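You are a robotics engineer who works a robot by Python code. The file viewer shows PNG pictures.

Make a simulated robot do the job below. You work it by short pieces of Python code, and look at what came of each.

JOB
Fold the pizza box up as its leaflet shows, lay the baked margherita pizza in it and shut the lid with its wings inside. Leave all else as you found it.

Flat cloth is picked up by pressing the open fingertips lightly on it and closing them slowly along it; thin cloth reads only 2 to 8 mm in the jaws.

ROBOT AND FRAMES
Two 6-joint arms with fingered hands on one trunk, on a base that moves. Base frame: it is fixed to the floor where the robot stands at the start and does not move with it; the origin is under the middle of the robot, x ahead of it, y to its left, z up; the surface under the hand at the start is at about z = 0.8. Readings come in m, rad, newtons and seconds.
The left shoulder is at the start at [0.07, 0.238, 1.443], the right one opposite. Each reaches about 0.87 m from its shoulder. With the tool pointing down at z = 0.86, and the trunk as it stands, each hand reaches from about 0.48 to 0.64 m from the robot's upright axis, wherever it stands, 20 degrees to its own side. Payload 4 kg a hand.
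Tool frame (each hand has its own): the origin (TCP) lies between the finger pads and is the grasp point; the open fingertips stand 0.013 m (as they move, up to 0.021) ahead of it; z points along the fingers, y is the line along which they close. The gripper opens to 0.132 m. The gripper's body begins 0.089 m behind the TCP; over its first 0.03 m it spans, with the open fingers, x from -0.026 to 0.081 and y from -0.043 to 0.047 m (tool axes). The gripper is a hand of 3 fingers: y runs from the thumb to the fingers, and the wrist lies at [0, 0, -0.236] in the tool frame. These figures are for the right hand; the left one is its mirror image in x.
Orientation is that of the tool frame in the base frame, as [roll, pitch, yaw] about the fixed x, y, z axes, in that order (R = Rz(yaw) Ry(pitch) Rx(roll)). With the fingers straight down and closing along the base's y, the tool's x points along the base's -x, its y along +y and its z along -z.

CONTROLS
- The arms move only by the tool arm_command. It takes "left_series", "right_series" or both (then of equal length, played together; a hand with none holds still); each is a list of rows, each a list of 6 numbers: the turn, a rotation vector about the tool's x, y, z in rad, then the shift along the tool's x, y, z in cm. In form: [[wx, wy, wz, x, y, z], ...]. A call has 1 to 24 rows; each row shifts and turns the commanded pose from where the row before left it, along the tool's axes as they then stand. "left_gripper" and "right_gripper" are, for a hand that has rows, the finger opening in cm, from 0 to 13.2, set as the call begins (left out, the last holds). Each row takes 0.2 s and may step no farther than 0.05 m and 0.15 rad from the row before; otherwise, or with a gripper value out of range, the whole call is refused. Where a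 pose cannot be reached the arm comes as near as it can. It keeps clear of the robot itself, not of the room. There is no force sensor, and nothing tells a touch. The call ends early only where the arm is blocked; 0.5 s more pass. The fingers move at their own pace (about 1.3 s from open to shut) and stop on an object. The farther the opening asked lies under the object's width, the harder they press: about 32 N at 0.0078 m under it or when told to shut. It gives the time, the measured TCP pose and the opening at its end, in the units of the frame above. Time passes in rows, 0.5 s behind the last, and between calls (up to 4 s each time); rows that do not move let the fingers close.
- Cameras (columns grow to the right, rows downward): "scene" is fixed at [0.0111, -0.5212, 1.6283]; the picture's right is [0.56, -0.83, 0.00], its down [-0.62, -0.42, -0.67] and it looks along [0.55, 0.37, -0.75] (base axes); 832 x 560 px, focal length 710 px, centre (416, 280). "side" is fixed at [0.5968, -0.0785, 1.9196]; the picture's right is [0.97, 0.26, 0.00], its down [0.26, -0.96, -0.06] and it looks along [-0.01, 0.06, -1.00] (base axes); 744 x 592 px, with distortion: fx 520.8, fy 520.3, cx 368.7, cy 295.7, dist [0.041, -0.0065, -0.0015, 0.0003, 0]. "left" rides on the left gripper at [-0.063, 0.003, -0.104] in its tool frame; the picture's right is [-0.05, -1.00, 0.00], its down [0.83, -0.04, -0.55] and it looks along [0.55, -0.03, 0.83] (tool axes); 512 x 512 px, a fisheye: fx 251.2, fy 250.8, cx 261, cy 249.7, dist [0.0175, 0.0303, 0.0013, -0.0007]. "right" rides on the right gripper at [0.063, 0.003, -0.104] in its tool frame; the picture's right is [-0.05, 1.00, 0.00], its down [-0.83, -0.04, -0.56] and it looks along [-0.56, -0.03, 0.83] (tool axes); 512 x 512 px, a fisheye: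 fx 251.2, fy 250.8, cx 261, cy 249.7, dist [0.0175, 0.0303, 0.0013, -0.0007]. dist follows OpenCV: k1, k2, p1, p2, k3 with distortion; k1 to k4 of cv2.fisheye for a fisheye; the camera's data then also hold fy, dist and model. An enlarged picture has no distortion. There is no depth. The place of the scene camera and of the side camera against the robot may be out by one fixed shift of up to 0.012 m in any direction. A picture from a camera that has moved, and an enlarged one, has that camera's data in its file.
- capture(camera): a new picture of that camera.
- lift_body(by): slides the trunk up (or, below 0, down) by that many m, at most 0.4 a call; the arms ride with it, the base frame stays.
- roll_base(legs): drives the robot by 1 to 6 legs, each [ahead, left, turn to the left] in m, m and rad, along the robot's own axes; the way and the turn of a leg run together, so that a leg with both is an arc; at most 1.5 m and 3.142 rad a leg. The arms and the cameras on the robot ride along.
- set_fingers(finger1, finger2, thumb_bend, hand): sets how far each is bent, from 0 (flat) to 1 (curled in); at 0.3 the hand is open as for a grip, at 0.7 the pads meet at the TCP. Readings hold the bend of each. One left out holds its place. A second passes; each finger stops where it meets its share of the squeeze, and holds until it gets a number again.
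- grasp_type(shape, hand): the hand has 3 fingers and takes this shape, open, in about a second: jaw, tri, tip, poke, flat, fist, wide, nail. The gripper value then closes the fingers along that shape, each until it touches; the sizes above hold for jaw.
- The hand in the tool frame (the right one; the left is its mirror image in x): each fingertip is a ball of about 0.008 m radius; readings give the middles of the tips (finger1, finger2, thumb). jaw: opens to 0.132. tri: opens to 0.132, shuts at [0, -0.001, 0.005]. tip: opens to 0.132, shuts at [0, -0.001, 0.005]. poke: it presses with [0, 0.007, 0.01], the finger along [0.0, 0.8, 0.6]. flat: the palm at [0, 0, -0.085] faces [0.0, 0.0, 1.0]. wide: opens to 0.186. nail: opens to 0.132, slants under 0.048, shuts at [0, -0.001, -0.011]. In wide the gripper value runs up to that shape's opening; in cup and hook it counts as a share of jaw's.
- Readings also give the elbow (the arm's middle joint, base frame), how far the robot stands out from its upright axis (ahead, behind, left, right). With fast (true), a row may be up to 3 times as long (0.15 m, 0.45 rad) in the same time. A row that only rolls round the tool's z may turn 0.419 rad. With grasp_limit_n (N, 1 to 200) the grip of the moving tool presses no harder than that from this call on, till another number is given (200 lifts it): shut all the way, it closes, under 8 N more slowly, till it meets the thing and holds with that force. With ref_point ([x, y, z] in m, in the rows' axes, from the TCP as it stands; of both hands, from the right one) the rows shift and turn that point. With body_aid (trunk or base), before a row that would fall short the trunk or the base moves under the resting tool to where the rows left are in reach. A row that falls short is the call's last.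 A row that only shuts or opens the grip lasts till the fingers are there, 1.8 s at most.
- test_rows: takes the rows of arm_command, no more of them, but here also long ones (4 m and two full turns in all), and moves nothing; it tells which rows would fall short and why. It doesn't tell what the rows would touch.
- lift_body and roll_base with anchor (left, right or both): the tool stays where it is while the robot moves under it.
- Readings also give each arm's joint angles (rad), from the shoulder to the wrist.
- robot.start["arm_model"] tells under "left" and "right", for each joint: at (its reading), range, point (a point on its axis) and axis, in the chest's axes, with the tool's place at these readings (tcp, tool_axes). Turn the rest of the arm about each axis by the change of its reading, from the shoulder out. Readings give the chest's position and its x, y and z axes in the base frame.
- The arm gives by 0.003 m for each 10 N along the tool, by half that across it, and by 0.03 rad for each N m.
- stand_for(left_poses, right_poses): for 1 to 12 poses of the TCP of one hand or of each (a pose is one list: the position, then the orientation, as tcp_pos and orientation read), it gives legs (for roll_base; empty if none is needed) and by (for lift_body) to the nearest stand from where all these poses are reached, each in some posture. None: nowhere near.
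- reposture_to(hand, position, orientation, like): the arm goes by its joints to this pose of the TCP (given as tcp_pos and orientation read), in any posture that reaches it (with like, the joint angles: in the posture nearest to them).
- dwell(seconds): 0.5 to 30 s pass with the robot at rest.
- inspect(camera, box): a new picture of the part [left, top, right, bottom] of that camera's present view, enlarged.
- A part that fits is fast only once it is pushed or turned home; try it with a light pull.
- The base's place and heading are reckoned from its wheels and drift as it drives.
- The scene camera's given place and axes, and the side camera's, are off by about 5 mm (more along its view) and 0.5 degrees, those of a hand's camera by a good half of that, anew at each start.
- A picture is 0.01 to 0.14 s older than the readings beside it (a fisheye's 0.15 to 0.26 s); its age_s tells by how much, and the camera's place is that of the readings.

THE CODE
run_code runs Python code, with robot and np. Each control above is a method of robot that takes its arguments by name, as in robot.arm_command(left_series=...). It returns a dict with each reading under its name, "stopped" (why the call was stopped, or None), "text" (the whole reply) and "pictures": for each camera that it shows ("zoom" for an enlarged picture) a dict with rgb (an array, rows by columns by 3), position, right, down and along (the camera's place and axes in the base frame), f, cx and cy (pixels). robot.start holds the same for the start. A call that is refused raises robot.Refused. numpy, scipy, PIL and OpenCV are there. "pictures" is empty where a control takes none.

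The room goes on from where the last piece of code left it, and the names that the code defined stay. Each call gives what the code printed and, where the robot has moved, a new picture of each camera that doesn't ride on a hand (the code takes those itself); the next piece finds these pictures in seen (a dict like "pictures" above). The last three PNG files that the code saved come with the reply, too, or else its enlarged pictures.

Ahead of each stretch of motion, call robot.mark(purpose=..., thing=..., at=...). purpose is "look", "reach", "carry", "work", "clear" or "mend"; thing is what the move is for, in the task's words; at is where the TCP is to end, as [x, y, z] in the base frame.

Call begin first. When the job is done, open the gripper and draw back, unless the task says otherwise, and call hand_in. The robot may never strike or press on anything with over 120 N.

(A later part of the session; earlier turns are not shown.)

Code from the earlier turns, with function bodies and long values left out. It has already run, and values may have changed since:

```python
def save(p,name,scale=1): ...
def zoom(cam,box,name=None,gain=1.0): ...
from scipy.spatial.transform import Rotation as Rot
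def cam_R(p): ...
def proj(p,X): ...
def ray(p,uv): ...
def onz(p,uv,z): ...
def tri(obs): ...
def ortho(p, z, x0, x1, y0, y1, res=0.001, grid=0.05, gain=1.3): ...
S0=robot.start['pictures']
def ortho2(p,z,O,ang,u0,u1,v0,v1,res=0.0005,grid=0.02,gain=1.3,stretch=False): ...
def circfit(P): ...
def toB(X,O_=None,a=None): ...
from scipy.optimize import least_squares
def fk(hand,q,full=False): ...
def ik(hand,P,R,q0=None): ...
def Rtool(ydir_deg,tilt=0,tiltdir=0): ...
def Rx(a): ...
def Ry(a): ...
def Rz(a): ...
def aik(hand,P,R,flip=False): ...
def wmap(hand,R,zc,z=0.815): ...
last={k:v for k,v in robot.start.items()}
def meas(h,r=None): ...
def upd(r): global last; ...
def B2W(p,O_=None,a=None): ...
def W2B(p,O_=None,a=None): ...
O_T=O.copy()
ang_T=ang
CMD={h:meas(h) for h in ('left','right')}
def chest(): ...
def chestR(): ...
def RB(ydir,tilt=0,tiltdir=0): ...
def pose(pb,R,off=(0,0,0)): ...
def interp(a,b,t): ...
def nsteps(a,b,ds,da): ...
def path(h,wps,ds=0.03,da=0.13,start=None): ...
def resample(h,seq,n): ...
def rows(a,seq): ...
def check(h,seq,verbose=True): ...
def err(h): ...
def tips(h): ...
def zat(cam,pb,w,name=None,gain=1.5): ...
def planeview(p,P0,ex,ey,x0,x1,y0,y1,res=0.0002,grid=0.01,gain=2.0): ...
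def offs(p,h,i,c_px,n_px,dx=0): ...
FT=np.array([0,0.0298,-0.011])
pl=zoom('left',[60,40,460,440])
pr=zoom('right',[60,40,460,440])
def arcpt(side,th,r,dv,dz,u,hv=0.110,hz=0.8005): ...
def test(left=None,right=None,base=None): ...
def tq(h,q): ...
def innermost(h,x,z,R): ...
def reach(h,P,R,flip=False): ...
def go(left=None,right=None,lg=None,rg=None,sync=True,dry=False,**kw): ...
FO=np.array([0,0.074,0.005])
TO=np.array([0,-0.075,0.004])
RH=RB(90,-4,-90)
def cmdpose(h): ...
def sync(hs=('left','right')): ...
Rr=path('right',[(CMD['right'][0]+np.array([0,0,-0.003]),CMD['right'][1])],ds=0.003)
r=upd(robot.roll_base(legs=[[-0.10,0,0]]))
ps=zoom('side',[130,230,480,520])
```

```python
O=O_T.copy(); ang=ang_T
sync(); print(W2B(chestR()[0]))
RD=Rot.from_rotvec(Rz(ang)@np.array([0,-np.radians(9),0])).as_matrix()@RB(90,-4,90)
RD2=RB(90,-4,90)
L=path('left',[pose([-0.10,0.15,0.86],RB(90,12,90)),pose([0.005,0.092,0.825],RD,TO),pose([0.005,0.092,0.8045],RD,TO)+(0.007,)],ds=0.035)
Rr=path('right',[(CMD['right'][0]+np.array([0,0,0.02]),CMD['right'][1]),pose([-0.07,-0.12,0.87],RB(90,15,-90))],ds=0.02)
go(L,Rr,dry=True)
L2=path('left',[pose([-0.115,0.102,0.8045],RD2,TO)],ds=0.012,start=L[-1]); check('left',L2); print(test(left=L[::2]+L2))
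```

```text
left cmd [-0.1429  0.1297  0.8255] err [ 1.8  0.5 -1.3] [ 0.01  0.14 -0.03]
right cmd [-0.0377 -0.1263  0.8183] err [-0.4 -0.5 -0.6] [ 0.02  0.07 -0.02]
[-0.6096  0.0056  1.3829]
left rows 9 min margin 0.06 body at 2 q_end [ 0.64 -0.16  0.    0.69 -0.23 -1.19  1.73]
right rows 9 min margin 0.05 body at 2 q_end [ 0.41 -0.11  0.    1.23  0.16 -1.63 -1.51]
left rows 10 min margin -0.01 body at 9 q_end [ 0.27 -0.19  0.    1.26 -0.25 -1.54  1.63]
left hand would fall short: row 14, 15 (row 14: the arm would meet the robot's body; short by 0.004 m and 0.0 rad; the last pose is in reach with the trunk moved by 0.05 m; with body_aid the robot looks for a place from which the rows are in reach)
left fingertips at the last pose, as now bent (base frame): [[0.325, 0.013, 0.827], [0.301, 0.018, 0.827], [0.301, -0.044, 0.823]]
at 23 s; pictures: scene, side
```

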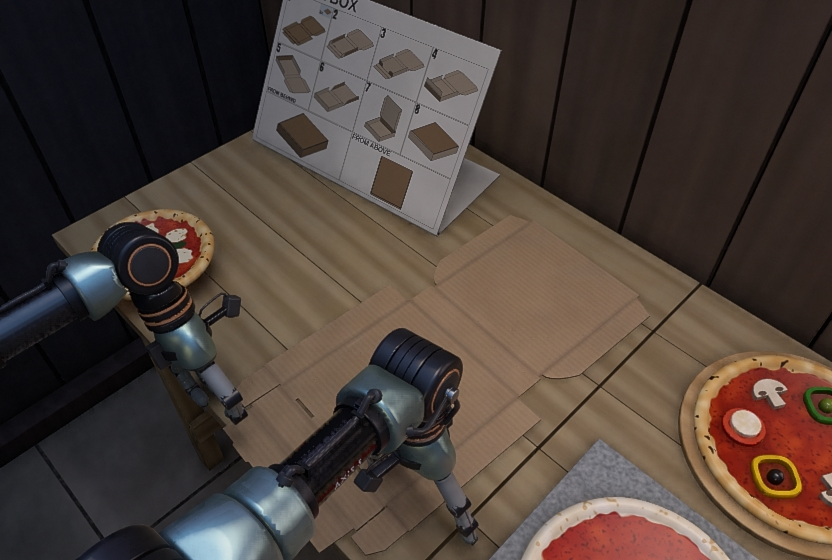

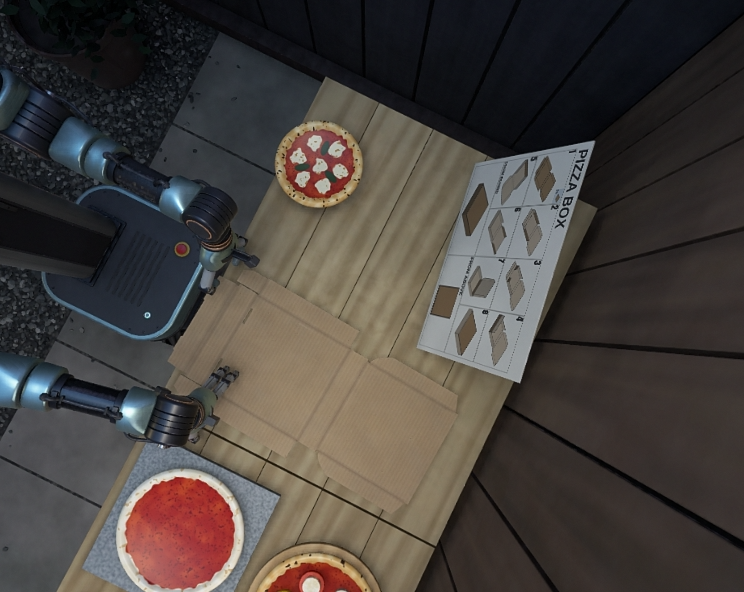

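```python
L=path('left',[pose([-0.08,0.155,0.858],RB(90,10,90))],ds=0.03)
Rr=path('right',[(CMD['right'][0]+np.array([0,0,0.02]),CMD['right'][1]),pose([-0.06,-0.125,0.86],RB(90,8,-90))],ds=0.02)
robot.mark(purpose='mend',thing='pizza box blank',at=list(pose([0.005,0.104,0.8045],RD,TO)[0]))
r=go(L,Rr,rg=5.6)
L=path('left',[pose([0.005,0.104,0.825],RD,TO),pose([0.005,0.104,0.8035],RD,TO)+(0.007,)],ds=0.025)
r=go(L,lg=13.2); print(tips('left'))
robot.mark(purpose='carry',thing='pizza box blank',at=list(pose([-0.115,0.113,0.8035],RD2,TO)[0]))
L=path('left',[interp(CMD['left'],pose([-0.115,0.113,0.8035],RD2,TO),0.5)],ds=0.012)
r=go(L); print(tips('left'))
ps=zoom('side',[130,230,480,520]);save(ortho2(ps,0.802,O_T,ang_T,-0.3,0.42,-0.19,0.19,res=0.0007,stretch=2.5),'a.png')
```

```text
left rows 3 min margin 0.08 body at 1 q_end [ 0.38 -0.11  0.    1.25  0.07 -1.63  1.61]
right rows 3 min margin 0.05 body at 0 q_end [ 0.46 -0.15  0.    1.14  0.   -1.59 -1.5 ]
left at [-0.0786  0.1546  0.8585] err mm [ 1.4 -0.4  0.5] deg [ 0.1 -0.2  0.2] gap 0.0427
right at [-0.0607 -0.1257  0.8598] err mm [-0.7 -0.7 -0.2] deg [-0.   0.1 -0. ] gap 0.0564
left rows 8 min margin 0.09 body at 0 q_end [ 0.62 -0.14  0.    0.72 -0.21 -1.2   1.71]
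left at [0.0056 0.1782 0.8169] err mm [ 2.  -0.3  4.3] deg [-1.  -0.1 -0.6] gap 0.1308
right at [-0.0598 -0.1249  0.8602] err mm [0.2 0.1 0.2] deg [-0.  0. -0.] gap 0.0558
[[ 0.0182  0.2521  0.8183]
 [-0.0057  0.2528  0.8137]
 [ 0.0054  0.101   0.8095]]
left rows 5 min margin 0.06 body at 4 q_end [ 0.43 -0.15  0.    1.03 -0.21 -1.4   1.66]
left at [-0.0508  0.1793  0.8169] err mm [ 4.9 -3.7  4.2] deg [-1.4 -0.5  0.3] gap 0.1314
right at [-0.0607 -0.1247  0.8605] err mm [-0.7  0.3  0.5] deg [-0.  0. -0.] gap 0.0558
[[-0.0391  0.2533  0.817 ]
 [-0.0633  0.2537  0.8141]
 [-0.0501  0.1036  0.8096]]
at 29 s; pictures: scene, side, a.png
```

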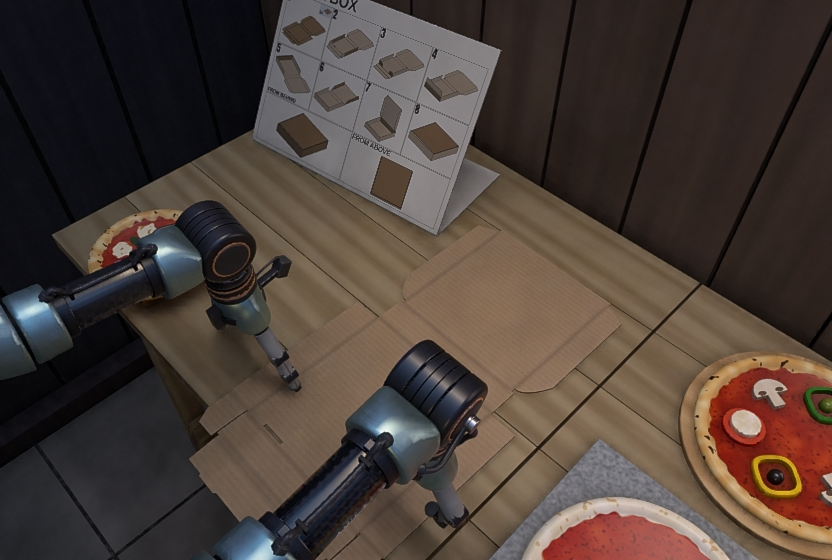

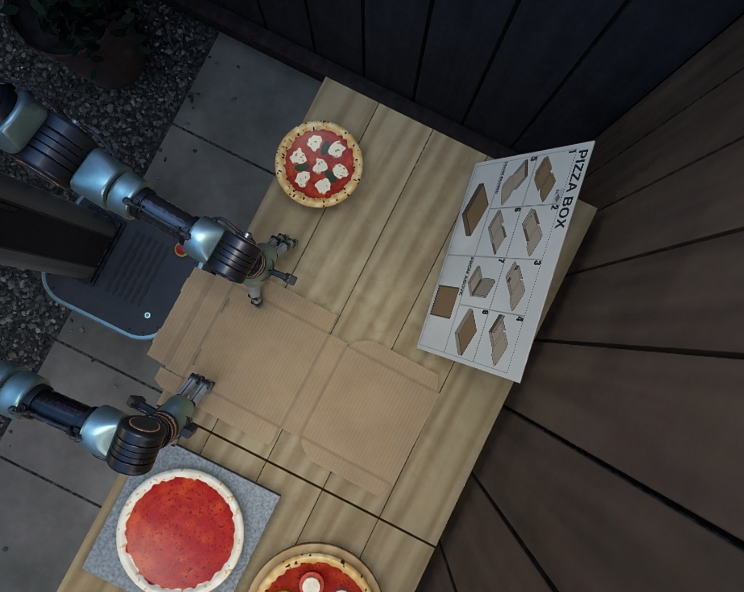

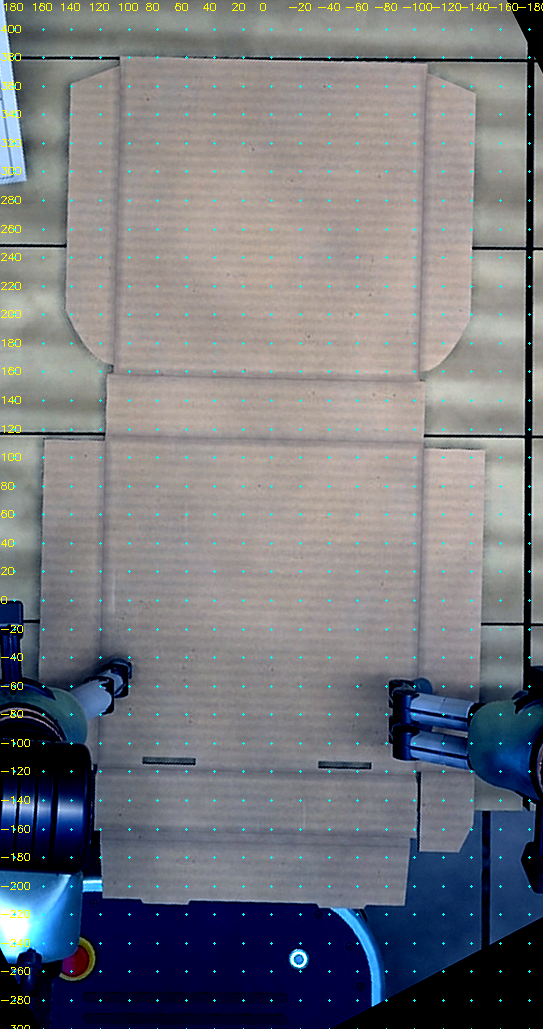

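```python
T56=np.array([0,-0.0365,0.012]); print(last['right_fingertips'])
T56=np.array(last['right_fingertips'][2])*[0,1,1]
RHo=RB(90,40,-90)
L=path('left',[pose([-0.127,0.121,0.8035],RD2,TO)],ds=0.012)
Rr=path('right',[pose([-0.095,-0.025,0.828],RHo,T56)],ds=0.03)
r=go(L,Rr); print(tips('left'),tips('right'))
ps=zoom('side',[110,220,460,500]);save(ortho2(ps,0.802,O_T,ang_T,-0.32,0.36,-0.19,0.19,res=0.0007,stretch=2.5),'a.png')
pl=robot.capture(camera='left')['pictures']['left']; pr=robot.capture(camera='right')['pictures']['right']
save(np.hstack([ortho2(p,0.802,O_T,ang_T,-0.32,0.12,-0.19,0.19,res=0.0006,gain=2) for p in (pl,pr)]),'b.png')
```

```text
[[0.0125, 0.0365, -0.0054], [-0.0119, 0.0355, -0.0065], [0.0002, -0.0373, -0.0076]]
left rows 7 min margin 0.03 body at 3 q_end [ 0.23 -0.15  0.    1.33 -0.22 -1.56  1.6 ]
right rows 7 min margin 0.01 body at 6 q_end [ 0.36 -0.18  0.    1.06  0.54 -1.41 -1.59]
right hand would fall short: row 7 (row 7: the arm would meet the robot's body; short by 0.016 m and 0.07 rad; the last pose is in reach with the trunk moved by 0.05 m; with body_aid the robot looks for a place from which the rows are in reach)
left fingertips at the last pose, as now bent (base frame): [[0.325, 0.078, 0.813], [0.302, 0.083, 0.813], [0.284, -0.066, 0.803]]
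right fingertips at the last pose, as now bent (base frame): [[0.286, -0.155, 0.874], [0.31, -0.16, 0.874], [0.287, -0.213, 0.828]]
Traceback (most recent call last):
  File "code39", line 7, in <module>
    r=go(L,Rr); print(tips('left'),tips('right'))
  File "code32", line 12, in go
    if not dry: raise Exception('not in reach')
                ^^^^^^^^^^^^^^^^^^^^^^^^^^^^^^^
Exception: not in reach
at 29 s; pictures: scene, side
```

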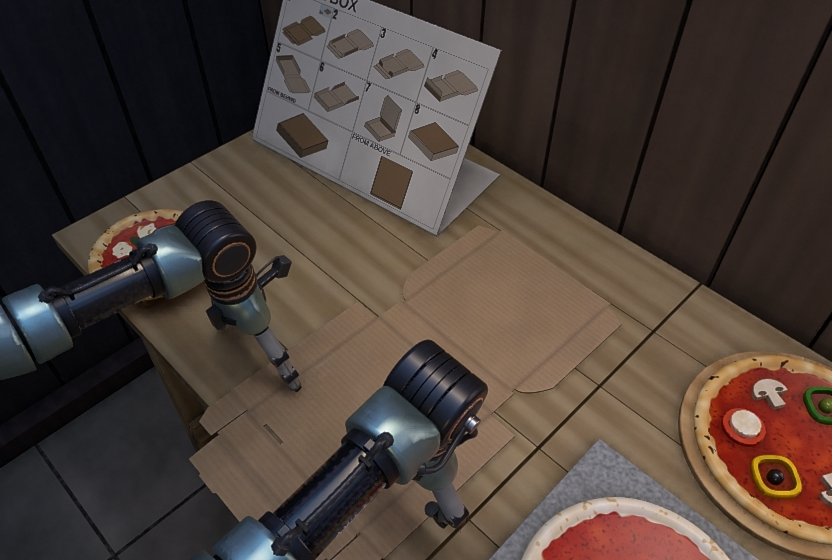

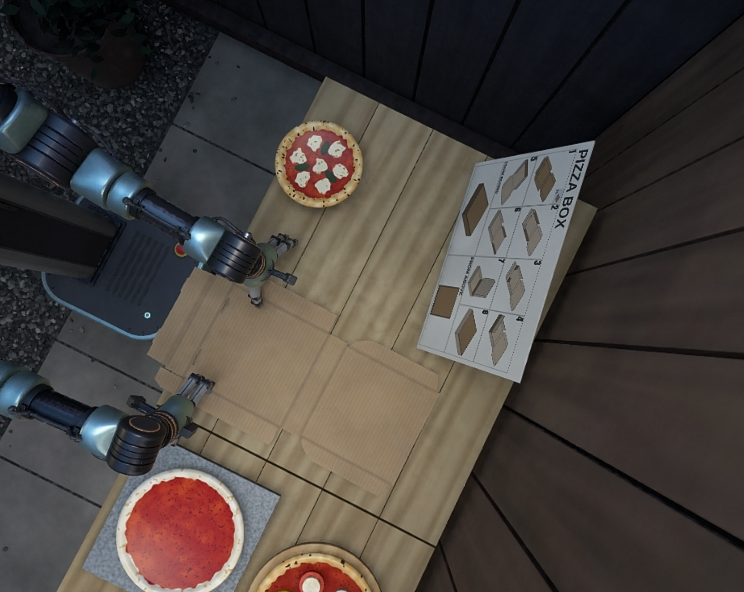

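```python
RHo=RB(90,36,-90)
Rr=path('right',[pose([-0.065,-0.03,0.838],RHo,T56)],ds=0.03)
r=go(L,Rr); print(tips('left'),tips('right'))
ps=zoom('side',[110,220,460,500]);save(ortho2(ps,0.802,O_T,ang_T,-0.32,0.36,-0.19,0.19,res=0.0007,stretch=2.5),'a.png')
pl=robot.capture(camera='left')['pictures']['left']; pr=robot.capture(camera='right')['pictures']['right']
save(np.hstack([ortho2(p,0.802,O_T,ang_T,-0.32,0.12,-0.19,0.19,res=0.0006,gain=2) for p in (pl,pr)]),'b.png')
```

```text
left rows 7 min margin 0.03 body at 3 q_end [ 0.23 -0.15  0.    1.33 -0.22 -1.56  1.6 ]
right rows 7 min margin 0.04 body at 6 q_end [ 0.48 -0.19  0.    0.95  0.47 -1.39 -1.56]
left at [-0.1227  0.1934  0.817 ] err mm [ 4.3 -2.1  4.3] deg [-1.4 -0.8  0.5] gap 0.1316
right at [-0.0654  0.0054  0.8539] err mm [-0.4  0.7  0.1] deg [0.  0.2 0. ] gap 0.0558
[[-0.1112  0.2674  0.8162]
 [-0.1356  0.2677  0.815 ]
 [-0.1223  0.1189  0.8092]] [[-0.0778  0.0317  0.8798]
 [-0.0534  0.0303  0.88  ]
 [-0.0657 -0.0293  0.8381]]
at 30 s; pictures: scene, side, a.png, b.png
```

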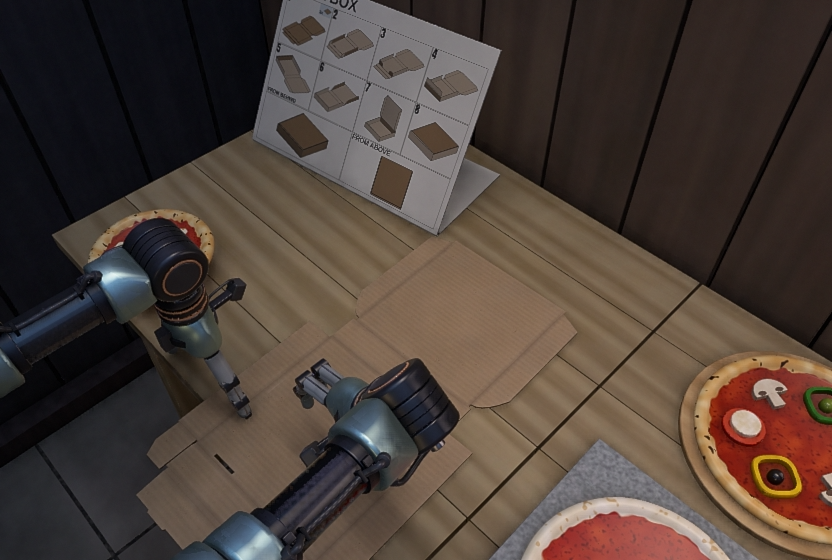

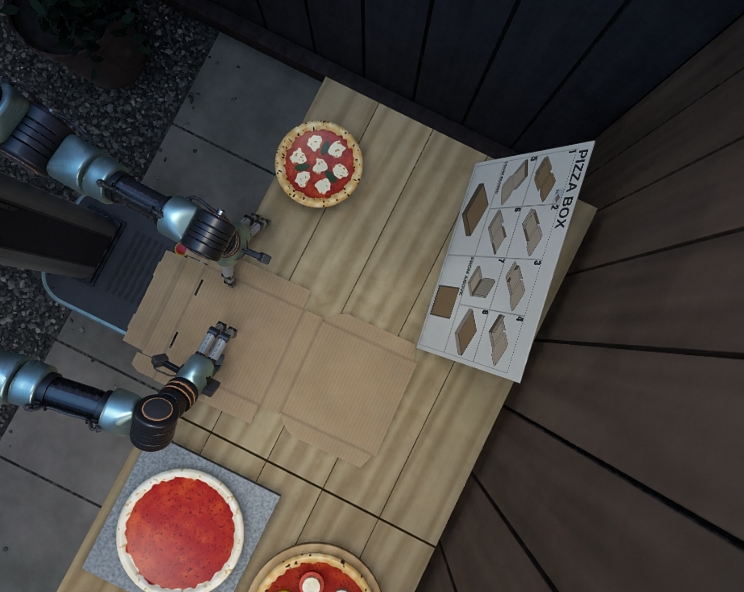

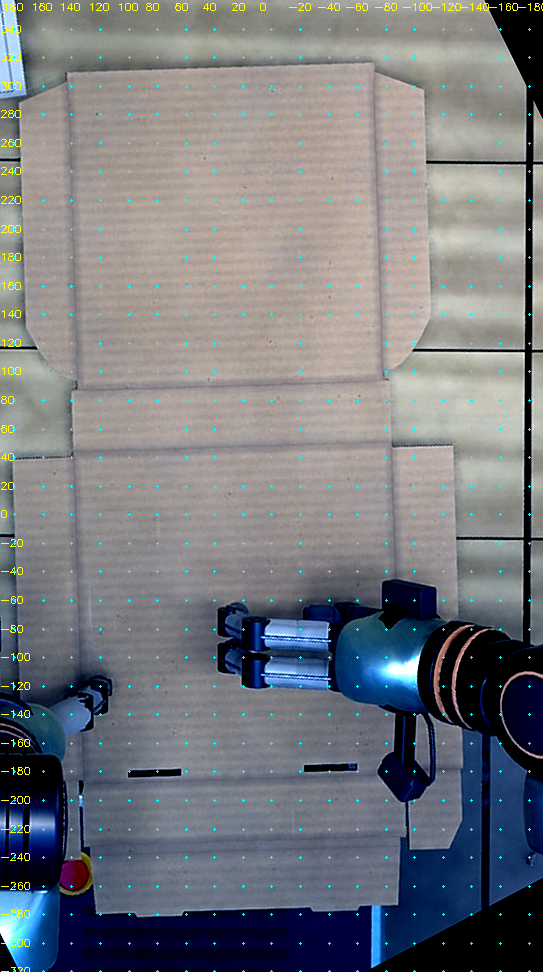

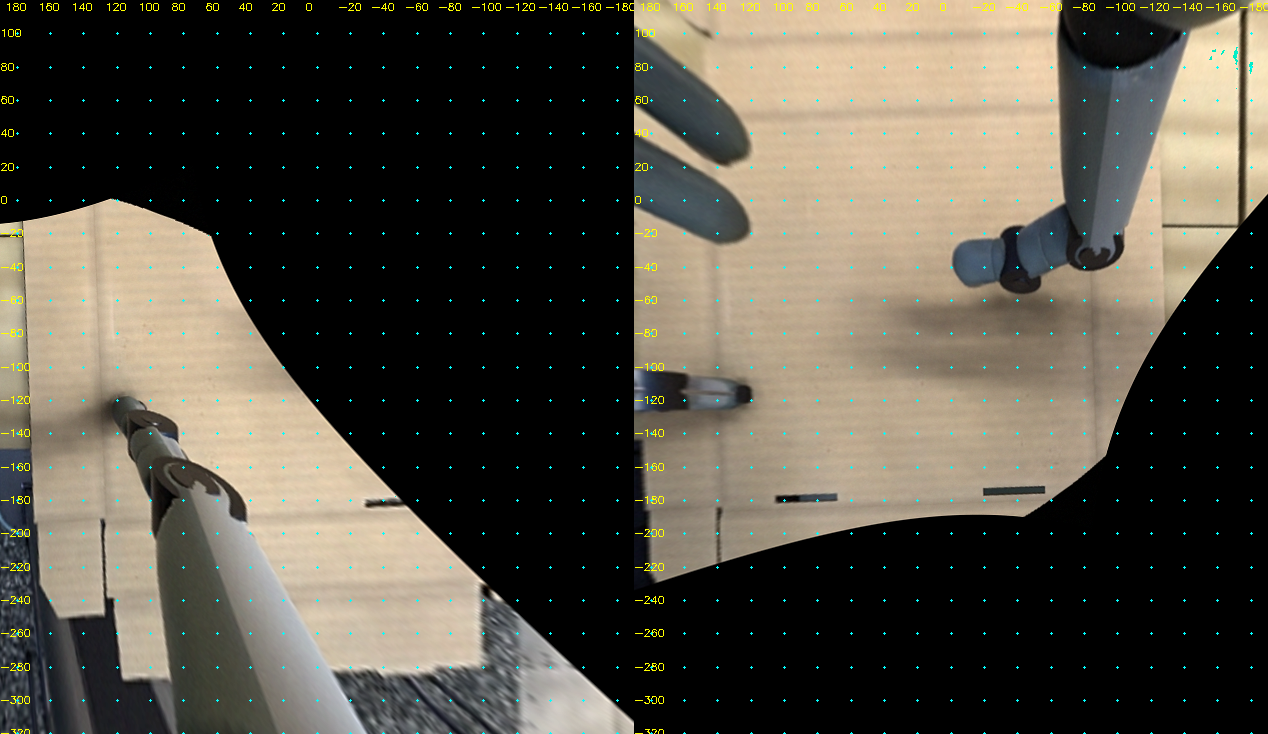

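```python
def setbox(u,v,adeg):
    global O,ang
    O=B2W([u,v,0],O_T,ang_T)[:2]; ang=ang_T+np.radians(adeg)
setbox(-0.185,0.020,1.6)
RL=RB(90,30,90)
P0,R0=CMD['left']
L=path('left',[(P0+np.array([0,0,0.03]),R0),pose([0.012,0.174,0.835],RB(90,15,90),FT),pose([0.008,0.169,0.815],RL,FT),pose([0.008,0.169,0.786],RL,FT)+(0.015,)],ds=0.02)
P0,R0=CMD['right']
Rr=path('right',[(P0+np.array([0,0,-0.022]),R0)],ds=0.004)
robot.mark(purpose='reach',thing='left side wall of the box',at=list(L[-1][0]))
r=go(L,Rr,lg=4.4,sync=False); print(tips('left'),tips('right'))
zat('scene',[0.01,0.15,0.80],200,'a.png',2);zat('left',[0.01,0.15,0.80],200,'b.png',2);
```

```text
left rows 11 min margin 0.02 body at 1 q_end [ 0.06  0.08  0.    1.38  0.61 -1.45  1.51]
right rows 11 min margin 0.04 body at 0 q_end [ 0.5  -0.18  0.    0.84  0.49 -1.32 -1.6 ]
left at [0.0076 0.1378 0.7919] err mm [-0.4  0.1  0.5] deg [ 0.1  0.2 -0.1] gap 0.042
right at [ 0.1202 -0.0188  0.8308] err mm [ 0.7 -0.1 -1. ] deg [0.  0.3 0. ] gap 0.0558
[[ 0.0198  0.1689  0.7869]
 [-0.0053  0.1683  0.7874]
 [ 0.008   0.1166  0.818 ]] [[ 0.1086  0.0079  0.8567]
 [ 0.1329  0.0058  0.8569]
 [ 0.1189 -0.0534  0.815 ]]
at 33 s; pictures: scene, side, a.png, b.png
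```

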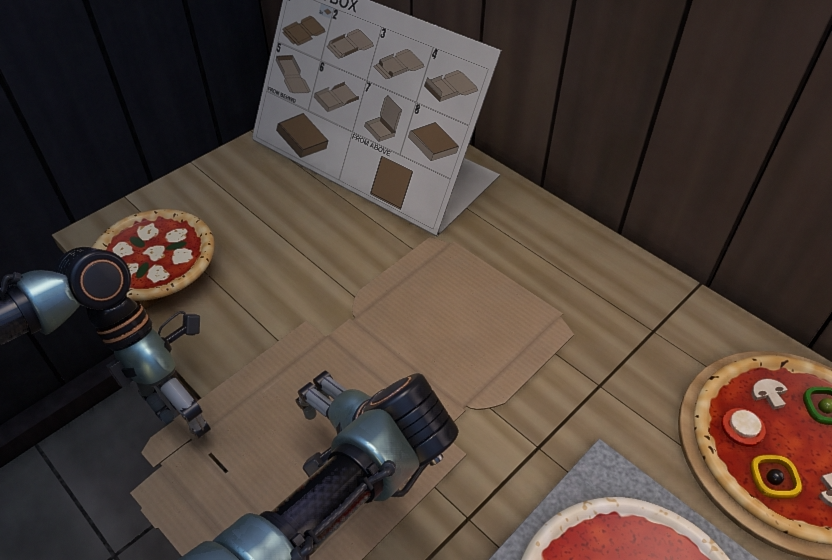

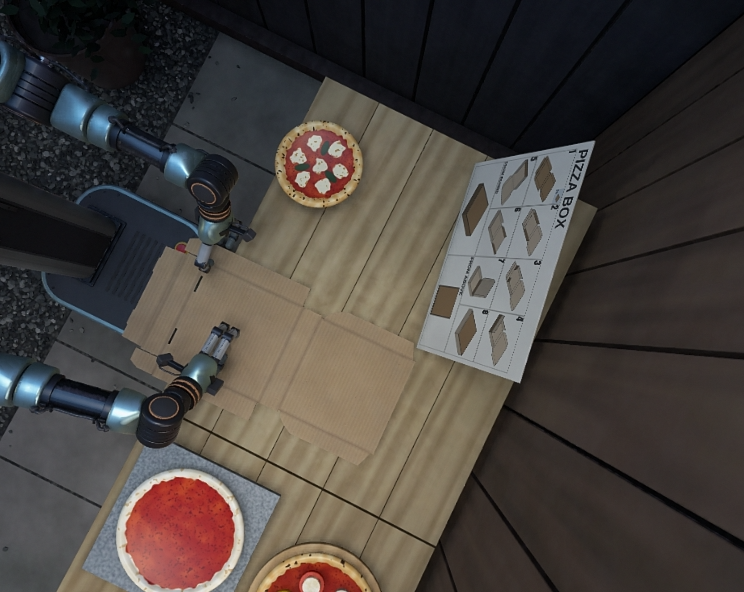

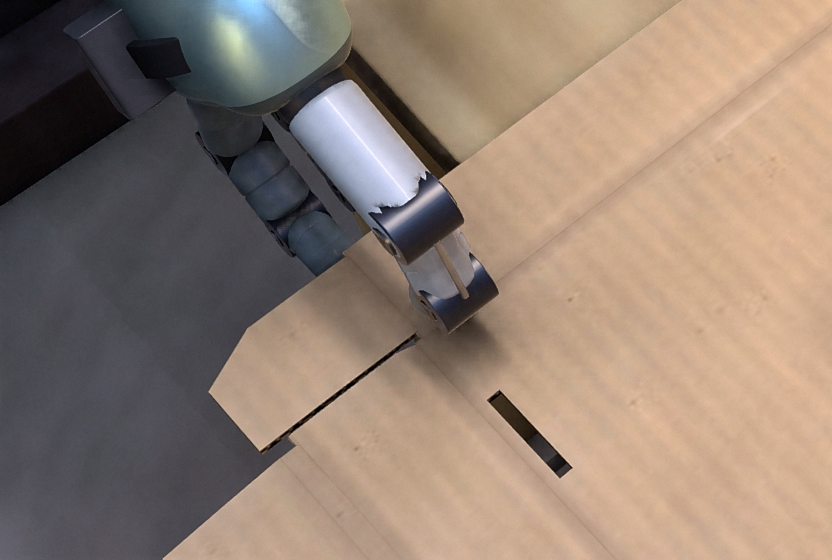

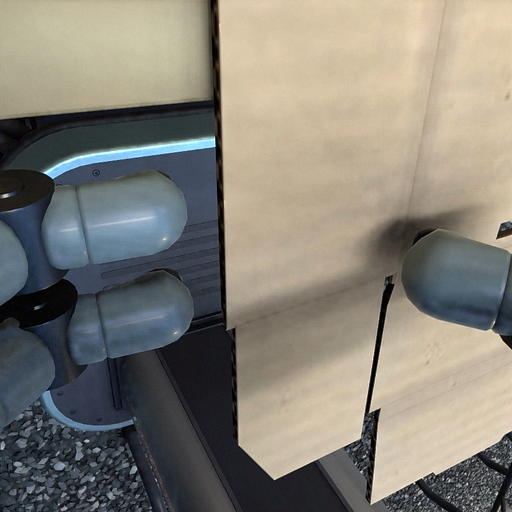

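```python
P0,R0=CMD['right']
r=go(right=[(P0+np.array([0,0,-0.004]),R0),(P0+np.array([0,0,-0.008]),R0)]); print(tips('right'),last['right_fingertips'])
ps=zoom('side',[110,220,460,500]);save(ortho2(ps,0.801,O,ang,-0.12,0.30,-0.19,0.19,res=0.0005,grid=0.01,stretch=2.5),'a.png')
pl=robot.capture(camera='left')['pictures']['left']; pr=robot.capture(camera='right')['pictures']['right']
save(np.hstack([ortho2(p,0.801,O,ang,-0.12,0.30,-0.19,0.21,res=0.0006,gain=2) for p in (pl,pr)]),'b.png')
```

```text
right rows 2 min margin 0.06 body at 0 q_end [ 0.52 -0.18  0.    0.79  0.49 -1.29 -1.62]
left at [0.0077 0.1376 0.7915] err mm [-0.3 -0.1  0.1] deg [ 0.2  0.1 -0.1] gap 0.0417
right at [ 0.1185 -0.0202  0.8251] err mm [-1.  -1.5  1.3] deg [-0.6  0.2 -0. ] gap 0.0554
[[ 0.1068  0.0068  0.8507]
 [ 0.1312  0.0046  0.8509]
 [ 0.1177 -0.0525  0.8102]] [[0.0125, 0.0365, -0.0054], [-0.0119, 0.0355, -0.0065], [-0.0002, -0.035, -0.0066]]
at 34 s; pictures: scene, side, a.png, b.png
```

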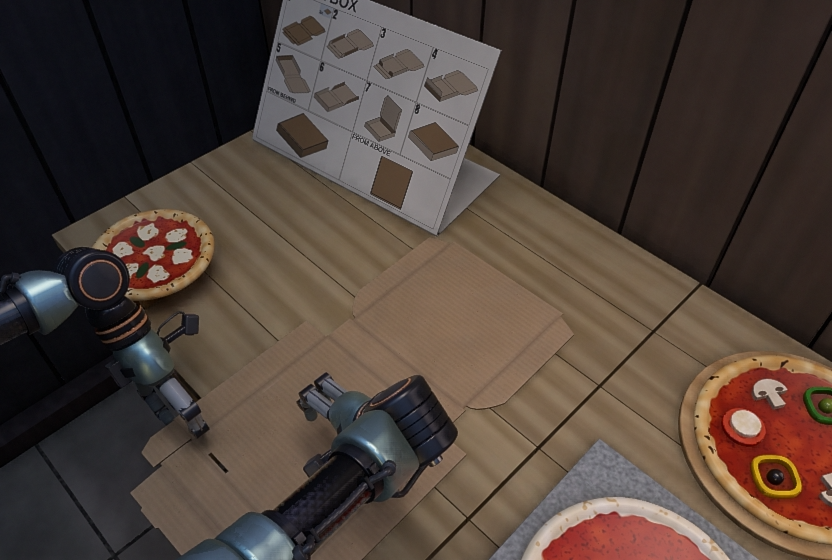

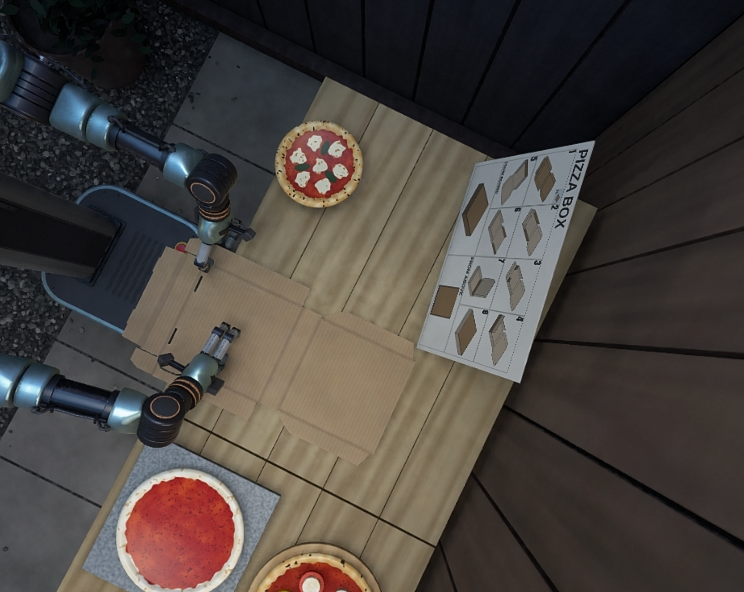

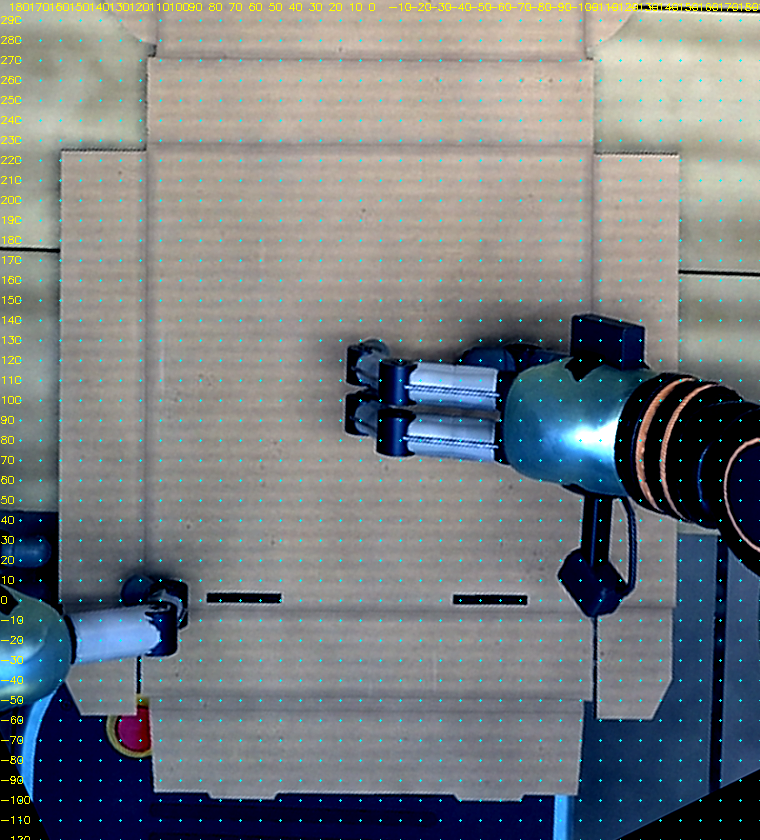

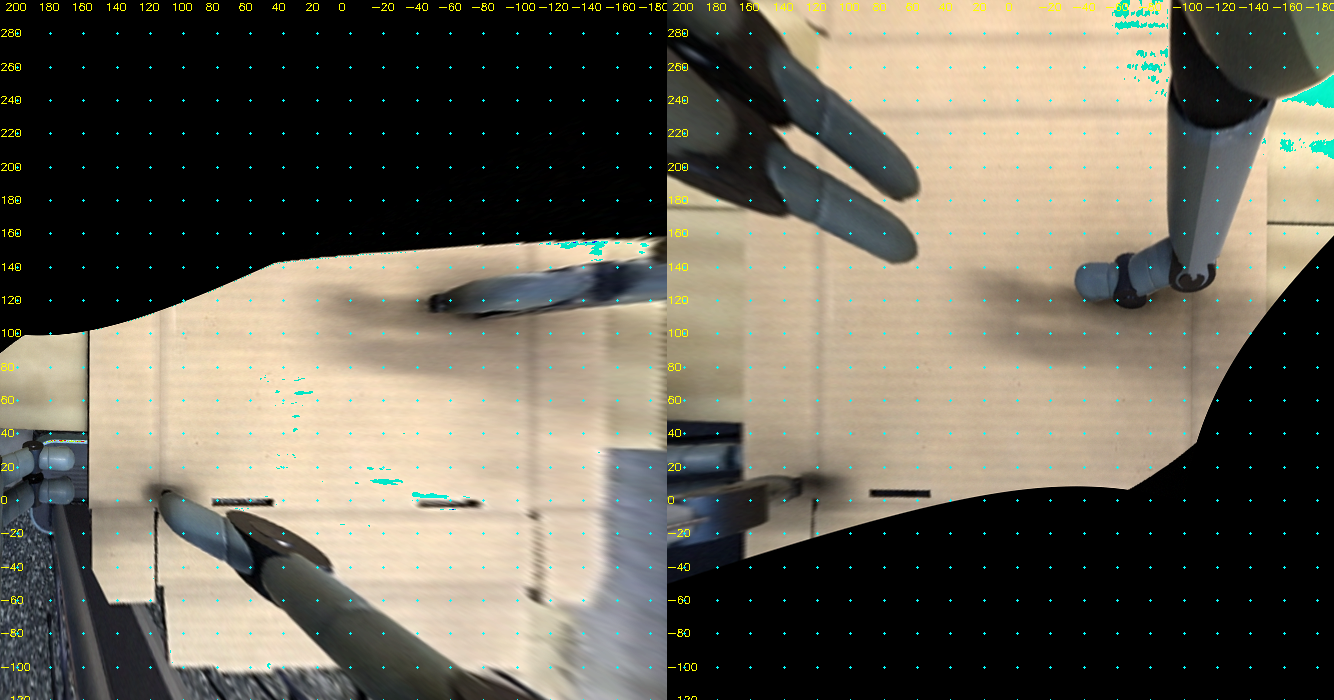

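```python
O=B2W([-0.005,0.004,0])[:2]; ang+=np.radians(-0.2)
def flap(side,th,r,u,hv=0.111,hz=0.800,off=0.0093):
    t=np.radians(th); return [u,side*(hv+r*np.cos(t)+off*np.sin(t)),hz+r*np.sin(t)-off*np.cos(t)]
RL=RB(90,30,90)
L=[pose([0.012,0.155,0.786],RL,FT),pose([0.012,0.145,0.786],RL,FT)]+[pose(flap(1,t,0.033,0.012+0.02*np.clip((t-40)/40,0,1)),RL,FT) for t in (0,12,24,36,48,60,72,84,94,103,110)]
P0,R0=CMD['right']
robot.mark(purpose='work',thing='left side wall of the box',at=list(L[-1][0]))
r=go(L,[(P0+np.array([0,0,-0.004]),R0)],sync=False); print(tips('left'),tips('right'))
zat('scene',[0.08,0.08,0.82],330,'a.png',1.8);zat('left',[0.01,0.11,0.82],250,'b.png',2);
```

```text
left rows 13 min margin 0.12 body at 12 q_end [ 0.12 -0.06  0.    1.47  0.46 -1.57  1.6 ]
right rows 13 min margin 0.08 body at 0 q_end [ 0.54 -0.17  0.    0.74  0.51 -1.26 -1.64]
left at [0.0298 0.082  0.8378] err mm [-2.2  4.9 -1.8] deg [-0.1  0.2  0.3] gap 0.0437
right at [ 0.1293 -0.026   0.8315] err mm [ 4.7 -3.7 11.7] deg [-1.9 -0.5 -0.4] gap 0.0541
[[0.0417 0.114  0.8319]
 [0.0176 0.114  0.8317]
 [0.0304 0.0609 0.864 ]] [[ 0.1175  0.0016  0.8563]
 [ 0.1418 -0.0006  0.8569]
 [ 0.1284 -0.0596  0.8205]]
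at 37 s; pictures: scene, side, a.png, b.png
```

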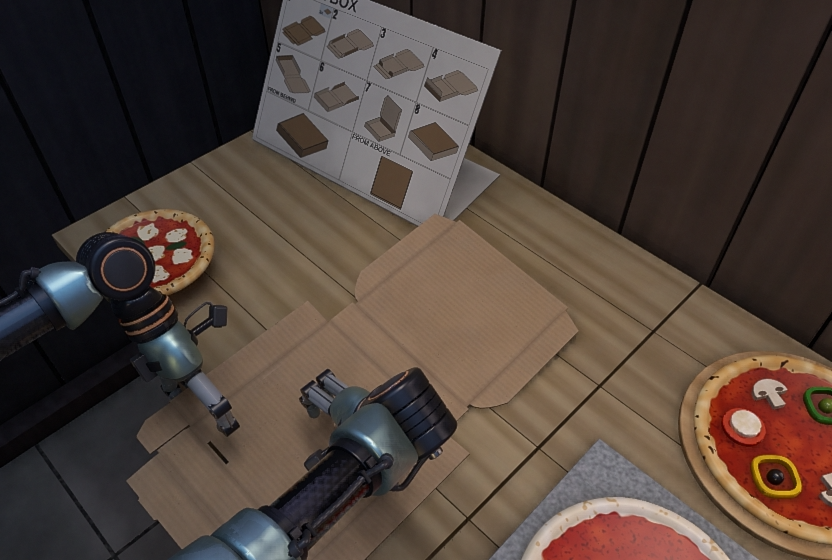

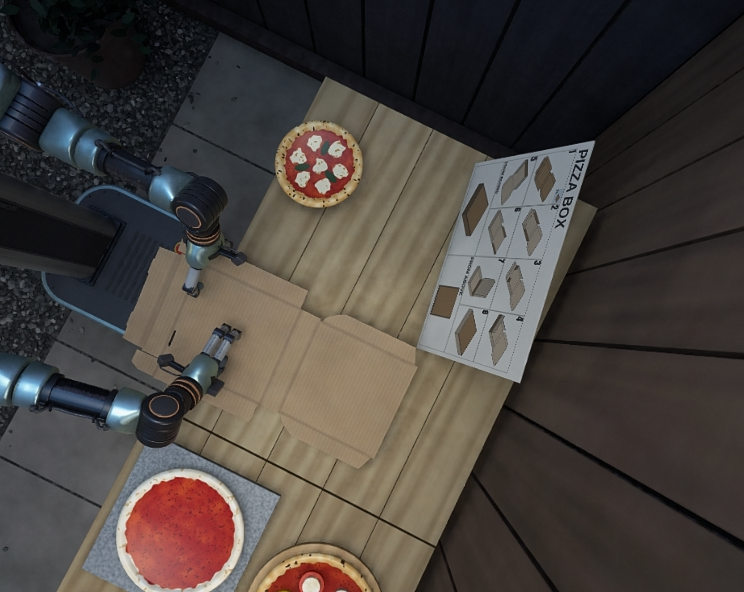

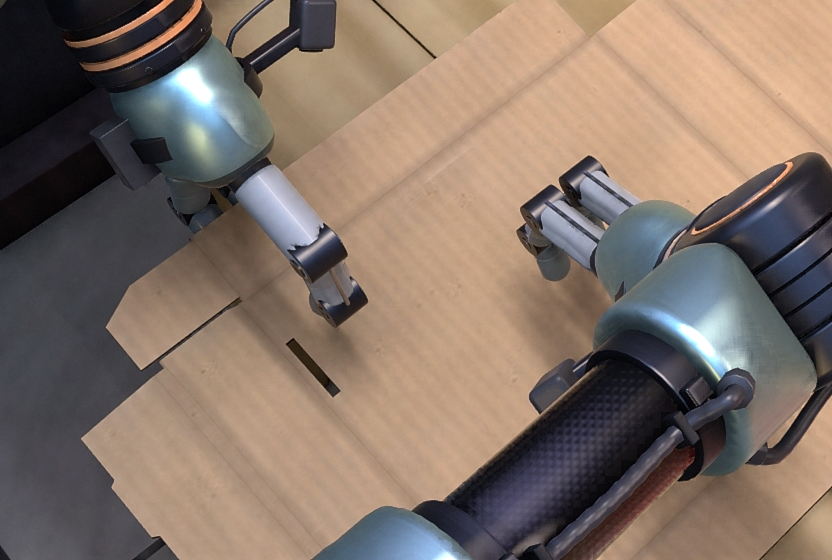

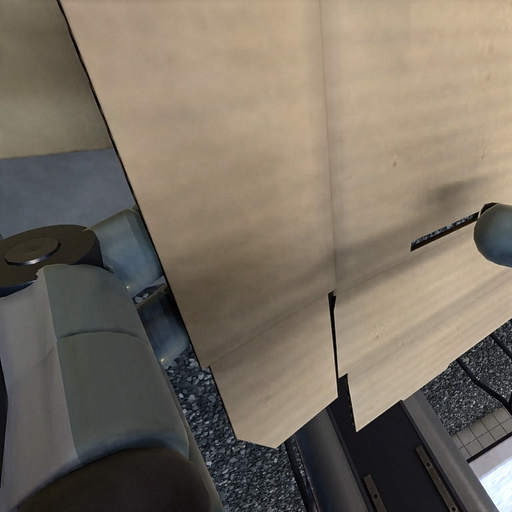

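```python
print(r['text'])
za=zoom('side',[230,250,370,361],'a.png',1.6); zb=zoom('scene',[260,260,400,354],'b.png',1.6); zc=zoom('scene',[400,370,540,464],'c.png',1.6)
```

```text
clock: 37.0
left_tcp_pos: [0.2467, -0.0717, 0.8378]
left_orientation: [-2.617, -0.003, 2.974]
left_finger_gap: 0.0437
left_shape: nail
left_bend: [0.6, 0.6, 0.43]
left_fingertips: [[-0.0121, 0.0306, -0.0109], [0.012, 0.0308, -0.0107], [-0.0004, -0.0314, -0.0121]]
left_joint angles: [0.099, -0.047, 0.0, 1.489, 0.476, -1.573, 1.613]
left_elbow: [-0.0426, 0.1093, 1.0691]
right_tcp_pos: [0.3262, -0.1952, 0.8315]
right_orientation: [2.546, 0.01, 2.937]
right_finger_gap: 0.0541
right_shape: nail
right_bend: [0.55, 0.55, 0.42]
right_fingertips: [[0.0125, 0.0365, -0.0054], [-0.0119, 0.0355, -0.0065], [0.0, -0.034, -0.0097]]
right_joint angles: [0.522, -0.185, 0.0, 0.819, 0.45, -1.309, -1.592]
right_elbow: [-0.0024, -0.3101, 1.125]
left joints allow a turn about the tool's z of: [4.538, -1.396]
right joints allow a turn about the tool's z of: [4.538, -1.222]
trunk travel left (down, up): [-0.828, 0.112]
robot x, y, heading: [-0.2128, -0.0825, -0.195]
stands out: [0.588, 0.26, 0.297, 0.3]
chest position: [-0.2183, -0.0823, 1.3818]
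chest axes: [[0.9802, -0.198, 0.0013], [0.198, 0.9802, -0.0013], [-0.001, 0.0015, 1.0]]
at 37 s; pictures: a.png, b.png, c.png
```

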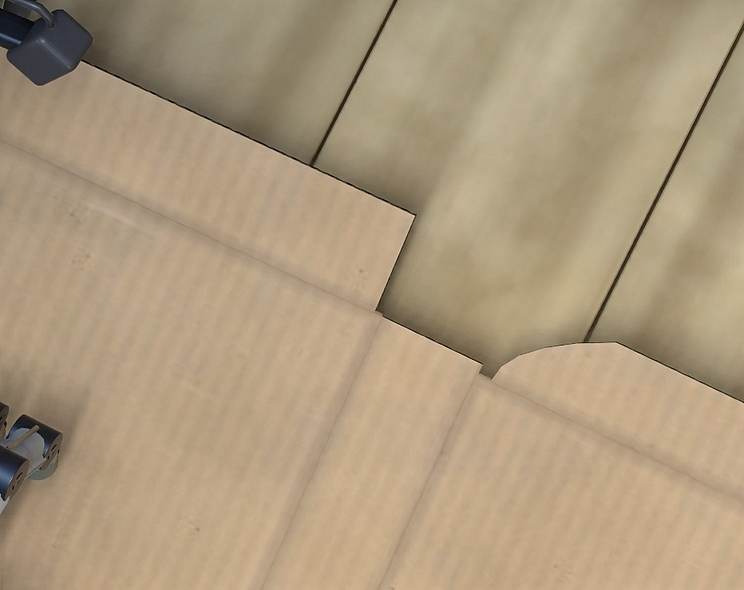

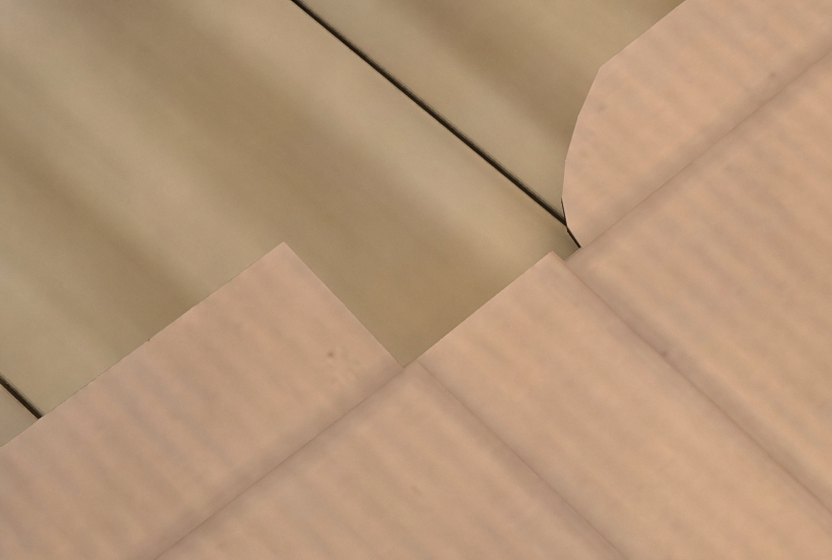

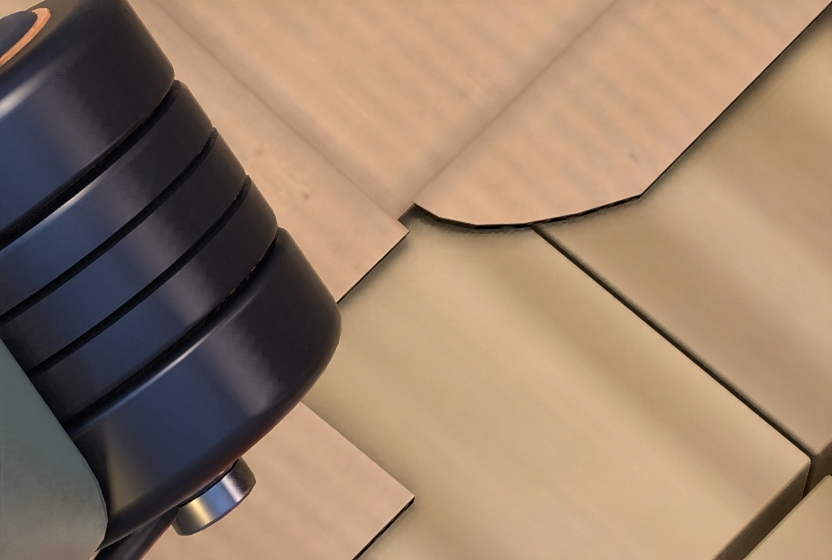

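```python
sd=[(576,489),(557,73),(556,337),(86,70),(84,335),(134,408),(508,958),(184,854),(245,854)]
sc=[(558,470),(536,46),(536,316),(53,42),(53,315),(106,391),(492,949),(161,845),(223,845)]
def oT(px): return B2W([0.52-px[1]*0.0006,0.19-px[0]*0.0006,0.802],O_T,ang_T)
Xs=np.array([onz(S0['side'],proj(S0['side'],oT(p)),0.8013) for p in sd]); uvs=np.array([proj(S0['scene'],oT(p)) for p in sc])
def adj(p,x):
    q=dict(p); Rr_=Rot.from_rotvec(x[3:]).as_matrix(); q['position']=p['position']+x[:3]
    for k in ('right','down','along'): q[k]=Rr_@p[k]
    return q
s=least_squares(lambda x:np.r_[(proj(adj(S0['scene'],x),Xs)-uvs).ravel(),x[:3]*30,x[3:]*30],np.zeros(6)); SCX=s.x; print(SCX,np.abs(s.fun).max())
_zoom=zoom
def zoom(cam,box,name=None,gain=1.0):
    p=_zoom(cam,box,name,gain)
    return adj(p,SCX) if cam=='scene' else p
def cap(cam):
    p=robot.capture(camera=cam)['pictures'][cam]
    return adj(p,SCX) if cam=='scene' else p
zb=adj(zb,SCX)
for a,b in [((415,215),(284,242)),((378,312),(404,367)),((482,364),(552,252)),((617,342),(600,68))]:
    X,e=tri([(za,a),(zb,b)]); print(W2B(X),np.round(e,4))
```

```text
[ 0.0004  0.0003 -0.0122 -0.0038  0.0047 -0.0065] 0.365903078150466
[0.2326 0.1494 0.8495] [0.0004 0.0004]
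[0.2335 0.1093 0.8362] [0. 0.]
[0.2796 0.1079 0.8394] [0.0002 0.0002]
[0.3241 0.1377 0.8465] [0.0002 0.0002]
at 37 s; pictures: none, as the robot has not moved
```

```python
zd=zoom('side',[200,360,340,471],'a.png',1.6); zc=adj(zc,SCX)
ze=zoom('side',[110,230,250,341],'b.png',1.6); zf=zoom('scene',[110,390,270,498],'c.png',1.6)
```

```text
at 37 s; pictures: a.png, b.png, c.png
```

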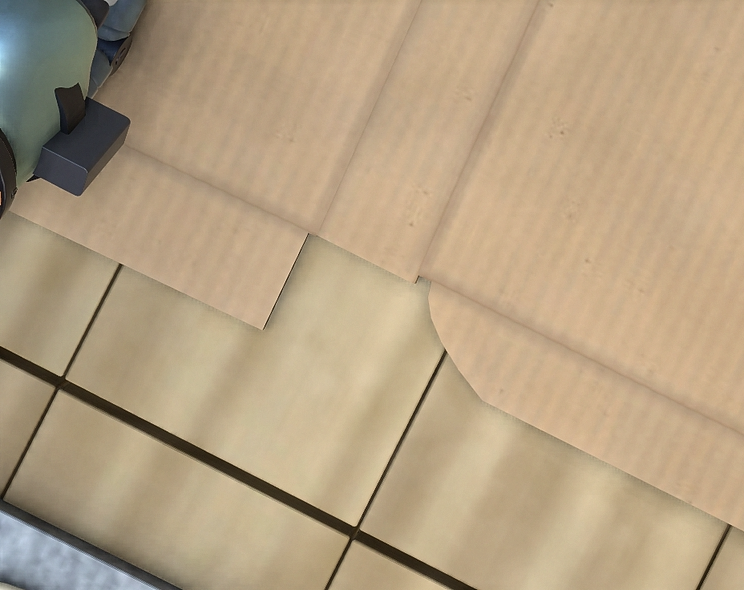

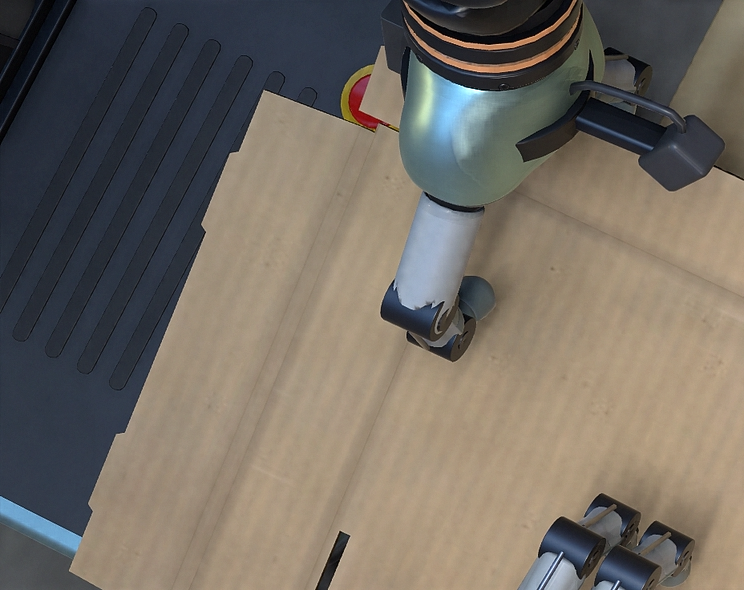

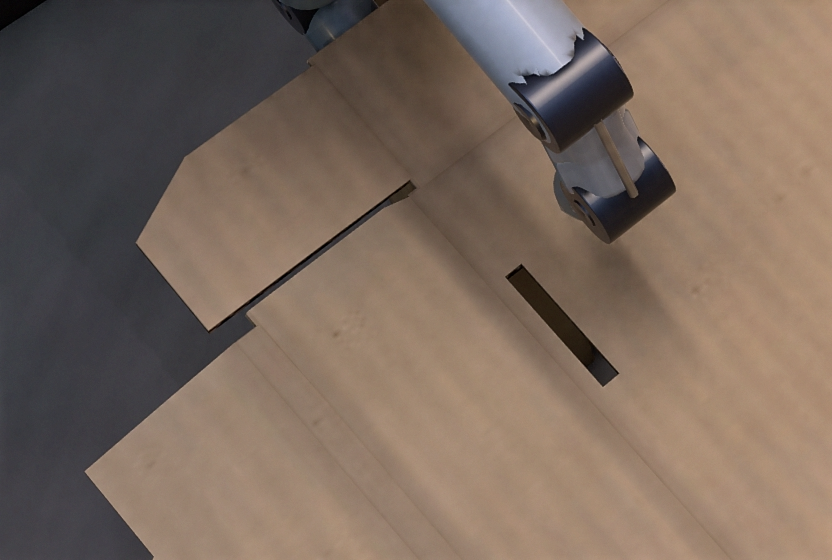

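```python
for nm,(p,a),(q,b) in [('R wall corner',(zd,(263,329)),(zc,(414,497))),('back wall R corner',(zd,(415,283)),(zc,(409,232))),('R wing kink',(zd,(483,401)),(zc,(641,193))),
   ('inner wall L corner',(ze,(264,90)),(zf,(85,471))),('ear inner corner',(ze,(359,108)),(zf,(209,328))),('front wall L corner',(ze,(377,125)),(zf,(247,313)))]:
    X,e=tri([(p,a),(q,b)]); print(nm,W2B(X),np.round(e,4))
print(W2B(onz(zd,(357,528),0.799)))
```

```text
R wall corner [ 0.2322 -0.1543  0.8008] [0.0003 0.0003]
back wall R corner [ 0.2795 -0.112   0.8028] [0.0002 0.0002]
R wing kink [ 0.3237 -0.1427  0.8016] [0. 0.]
inner wall L corner [-0.0878  0.1029  0.8367] [0.0003 0.0003]
ear inner corner [-0.0494  0.112   0.8394] [0.0007 0.0007]
front wall L corner [-0.0408  0.1092  0.8385] [0.0002 0.0002]
[ 0.2994 -0.2094  0.799 ]
at 37 s; pictures: none, as the robot has not moved
```

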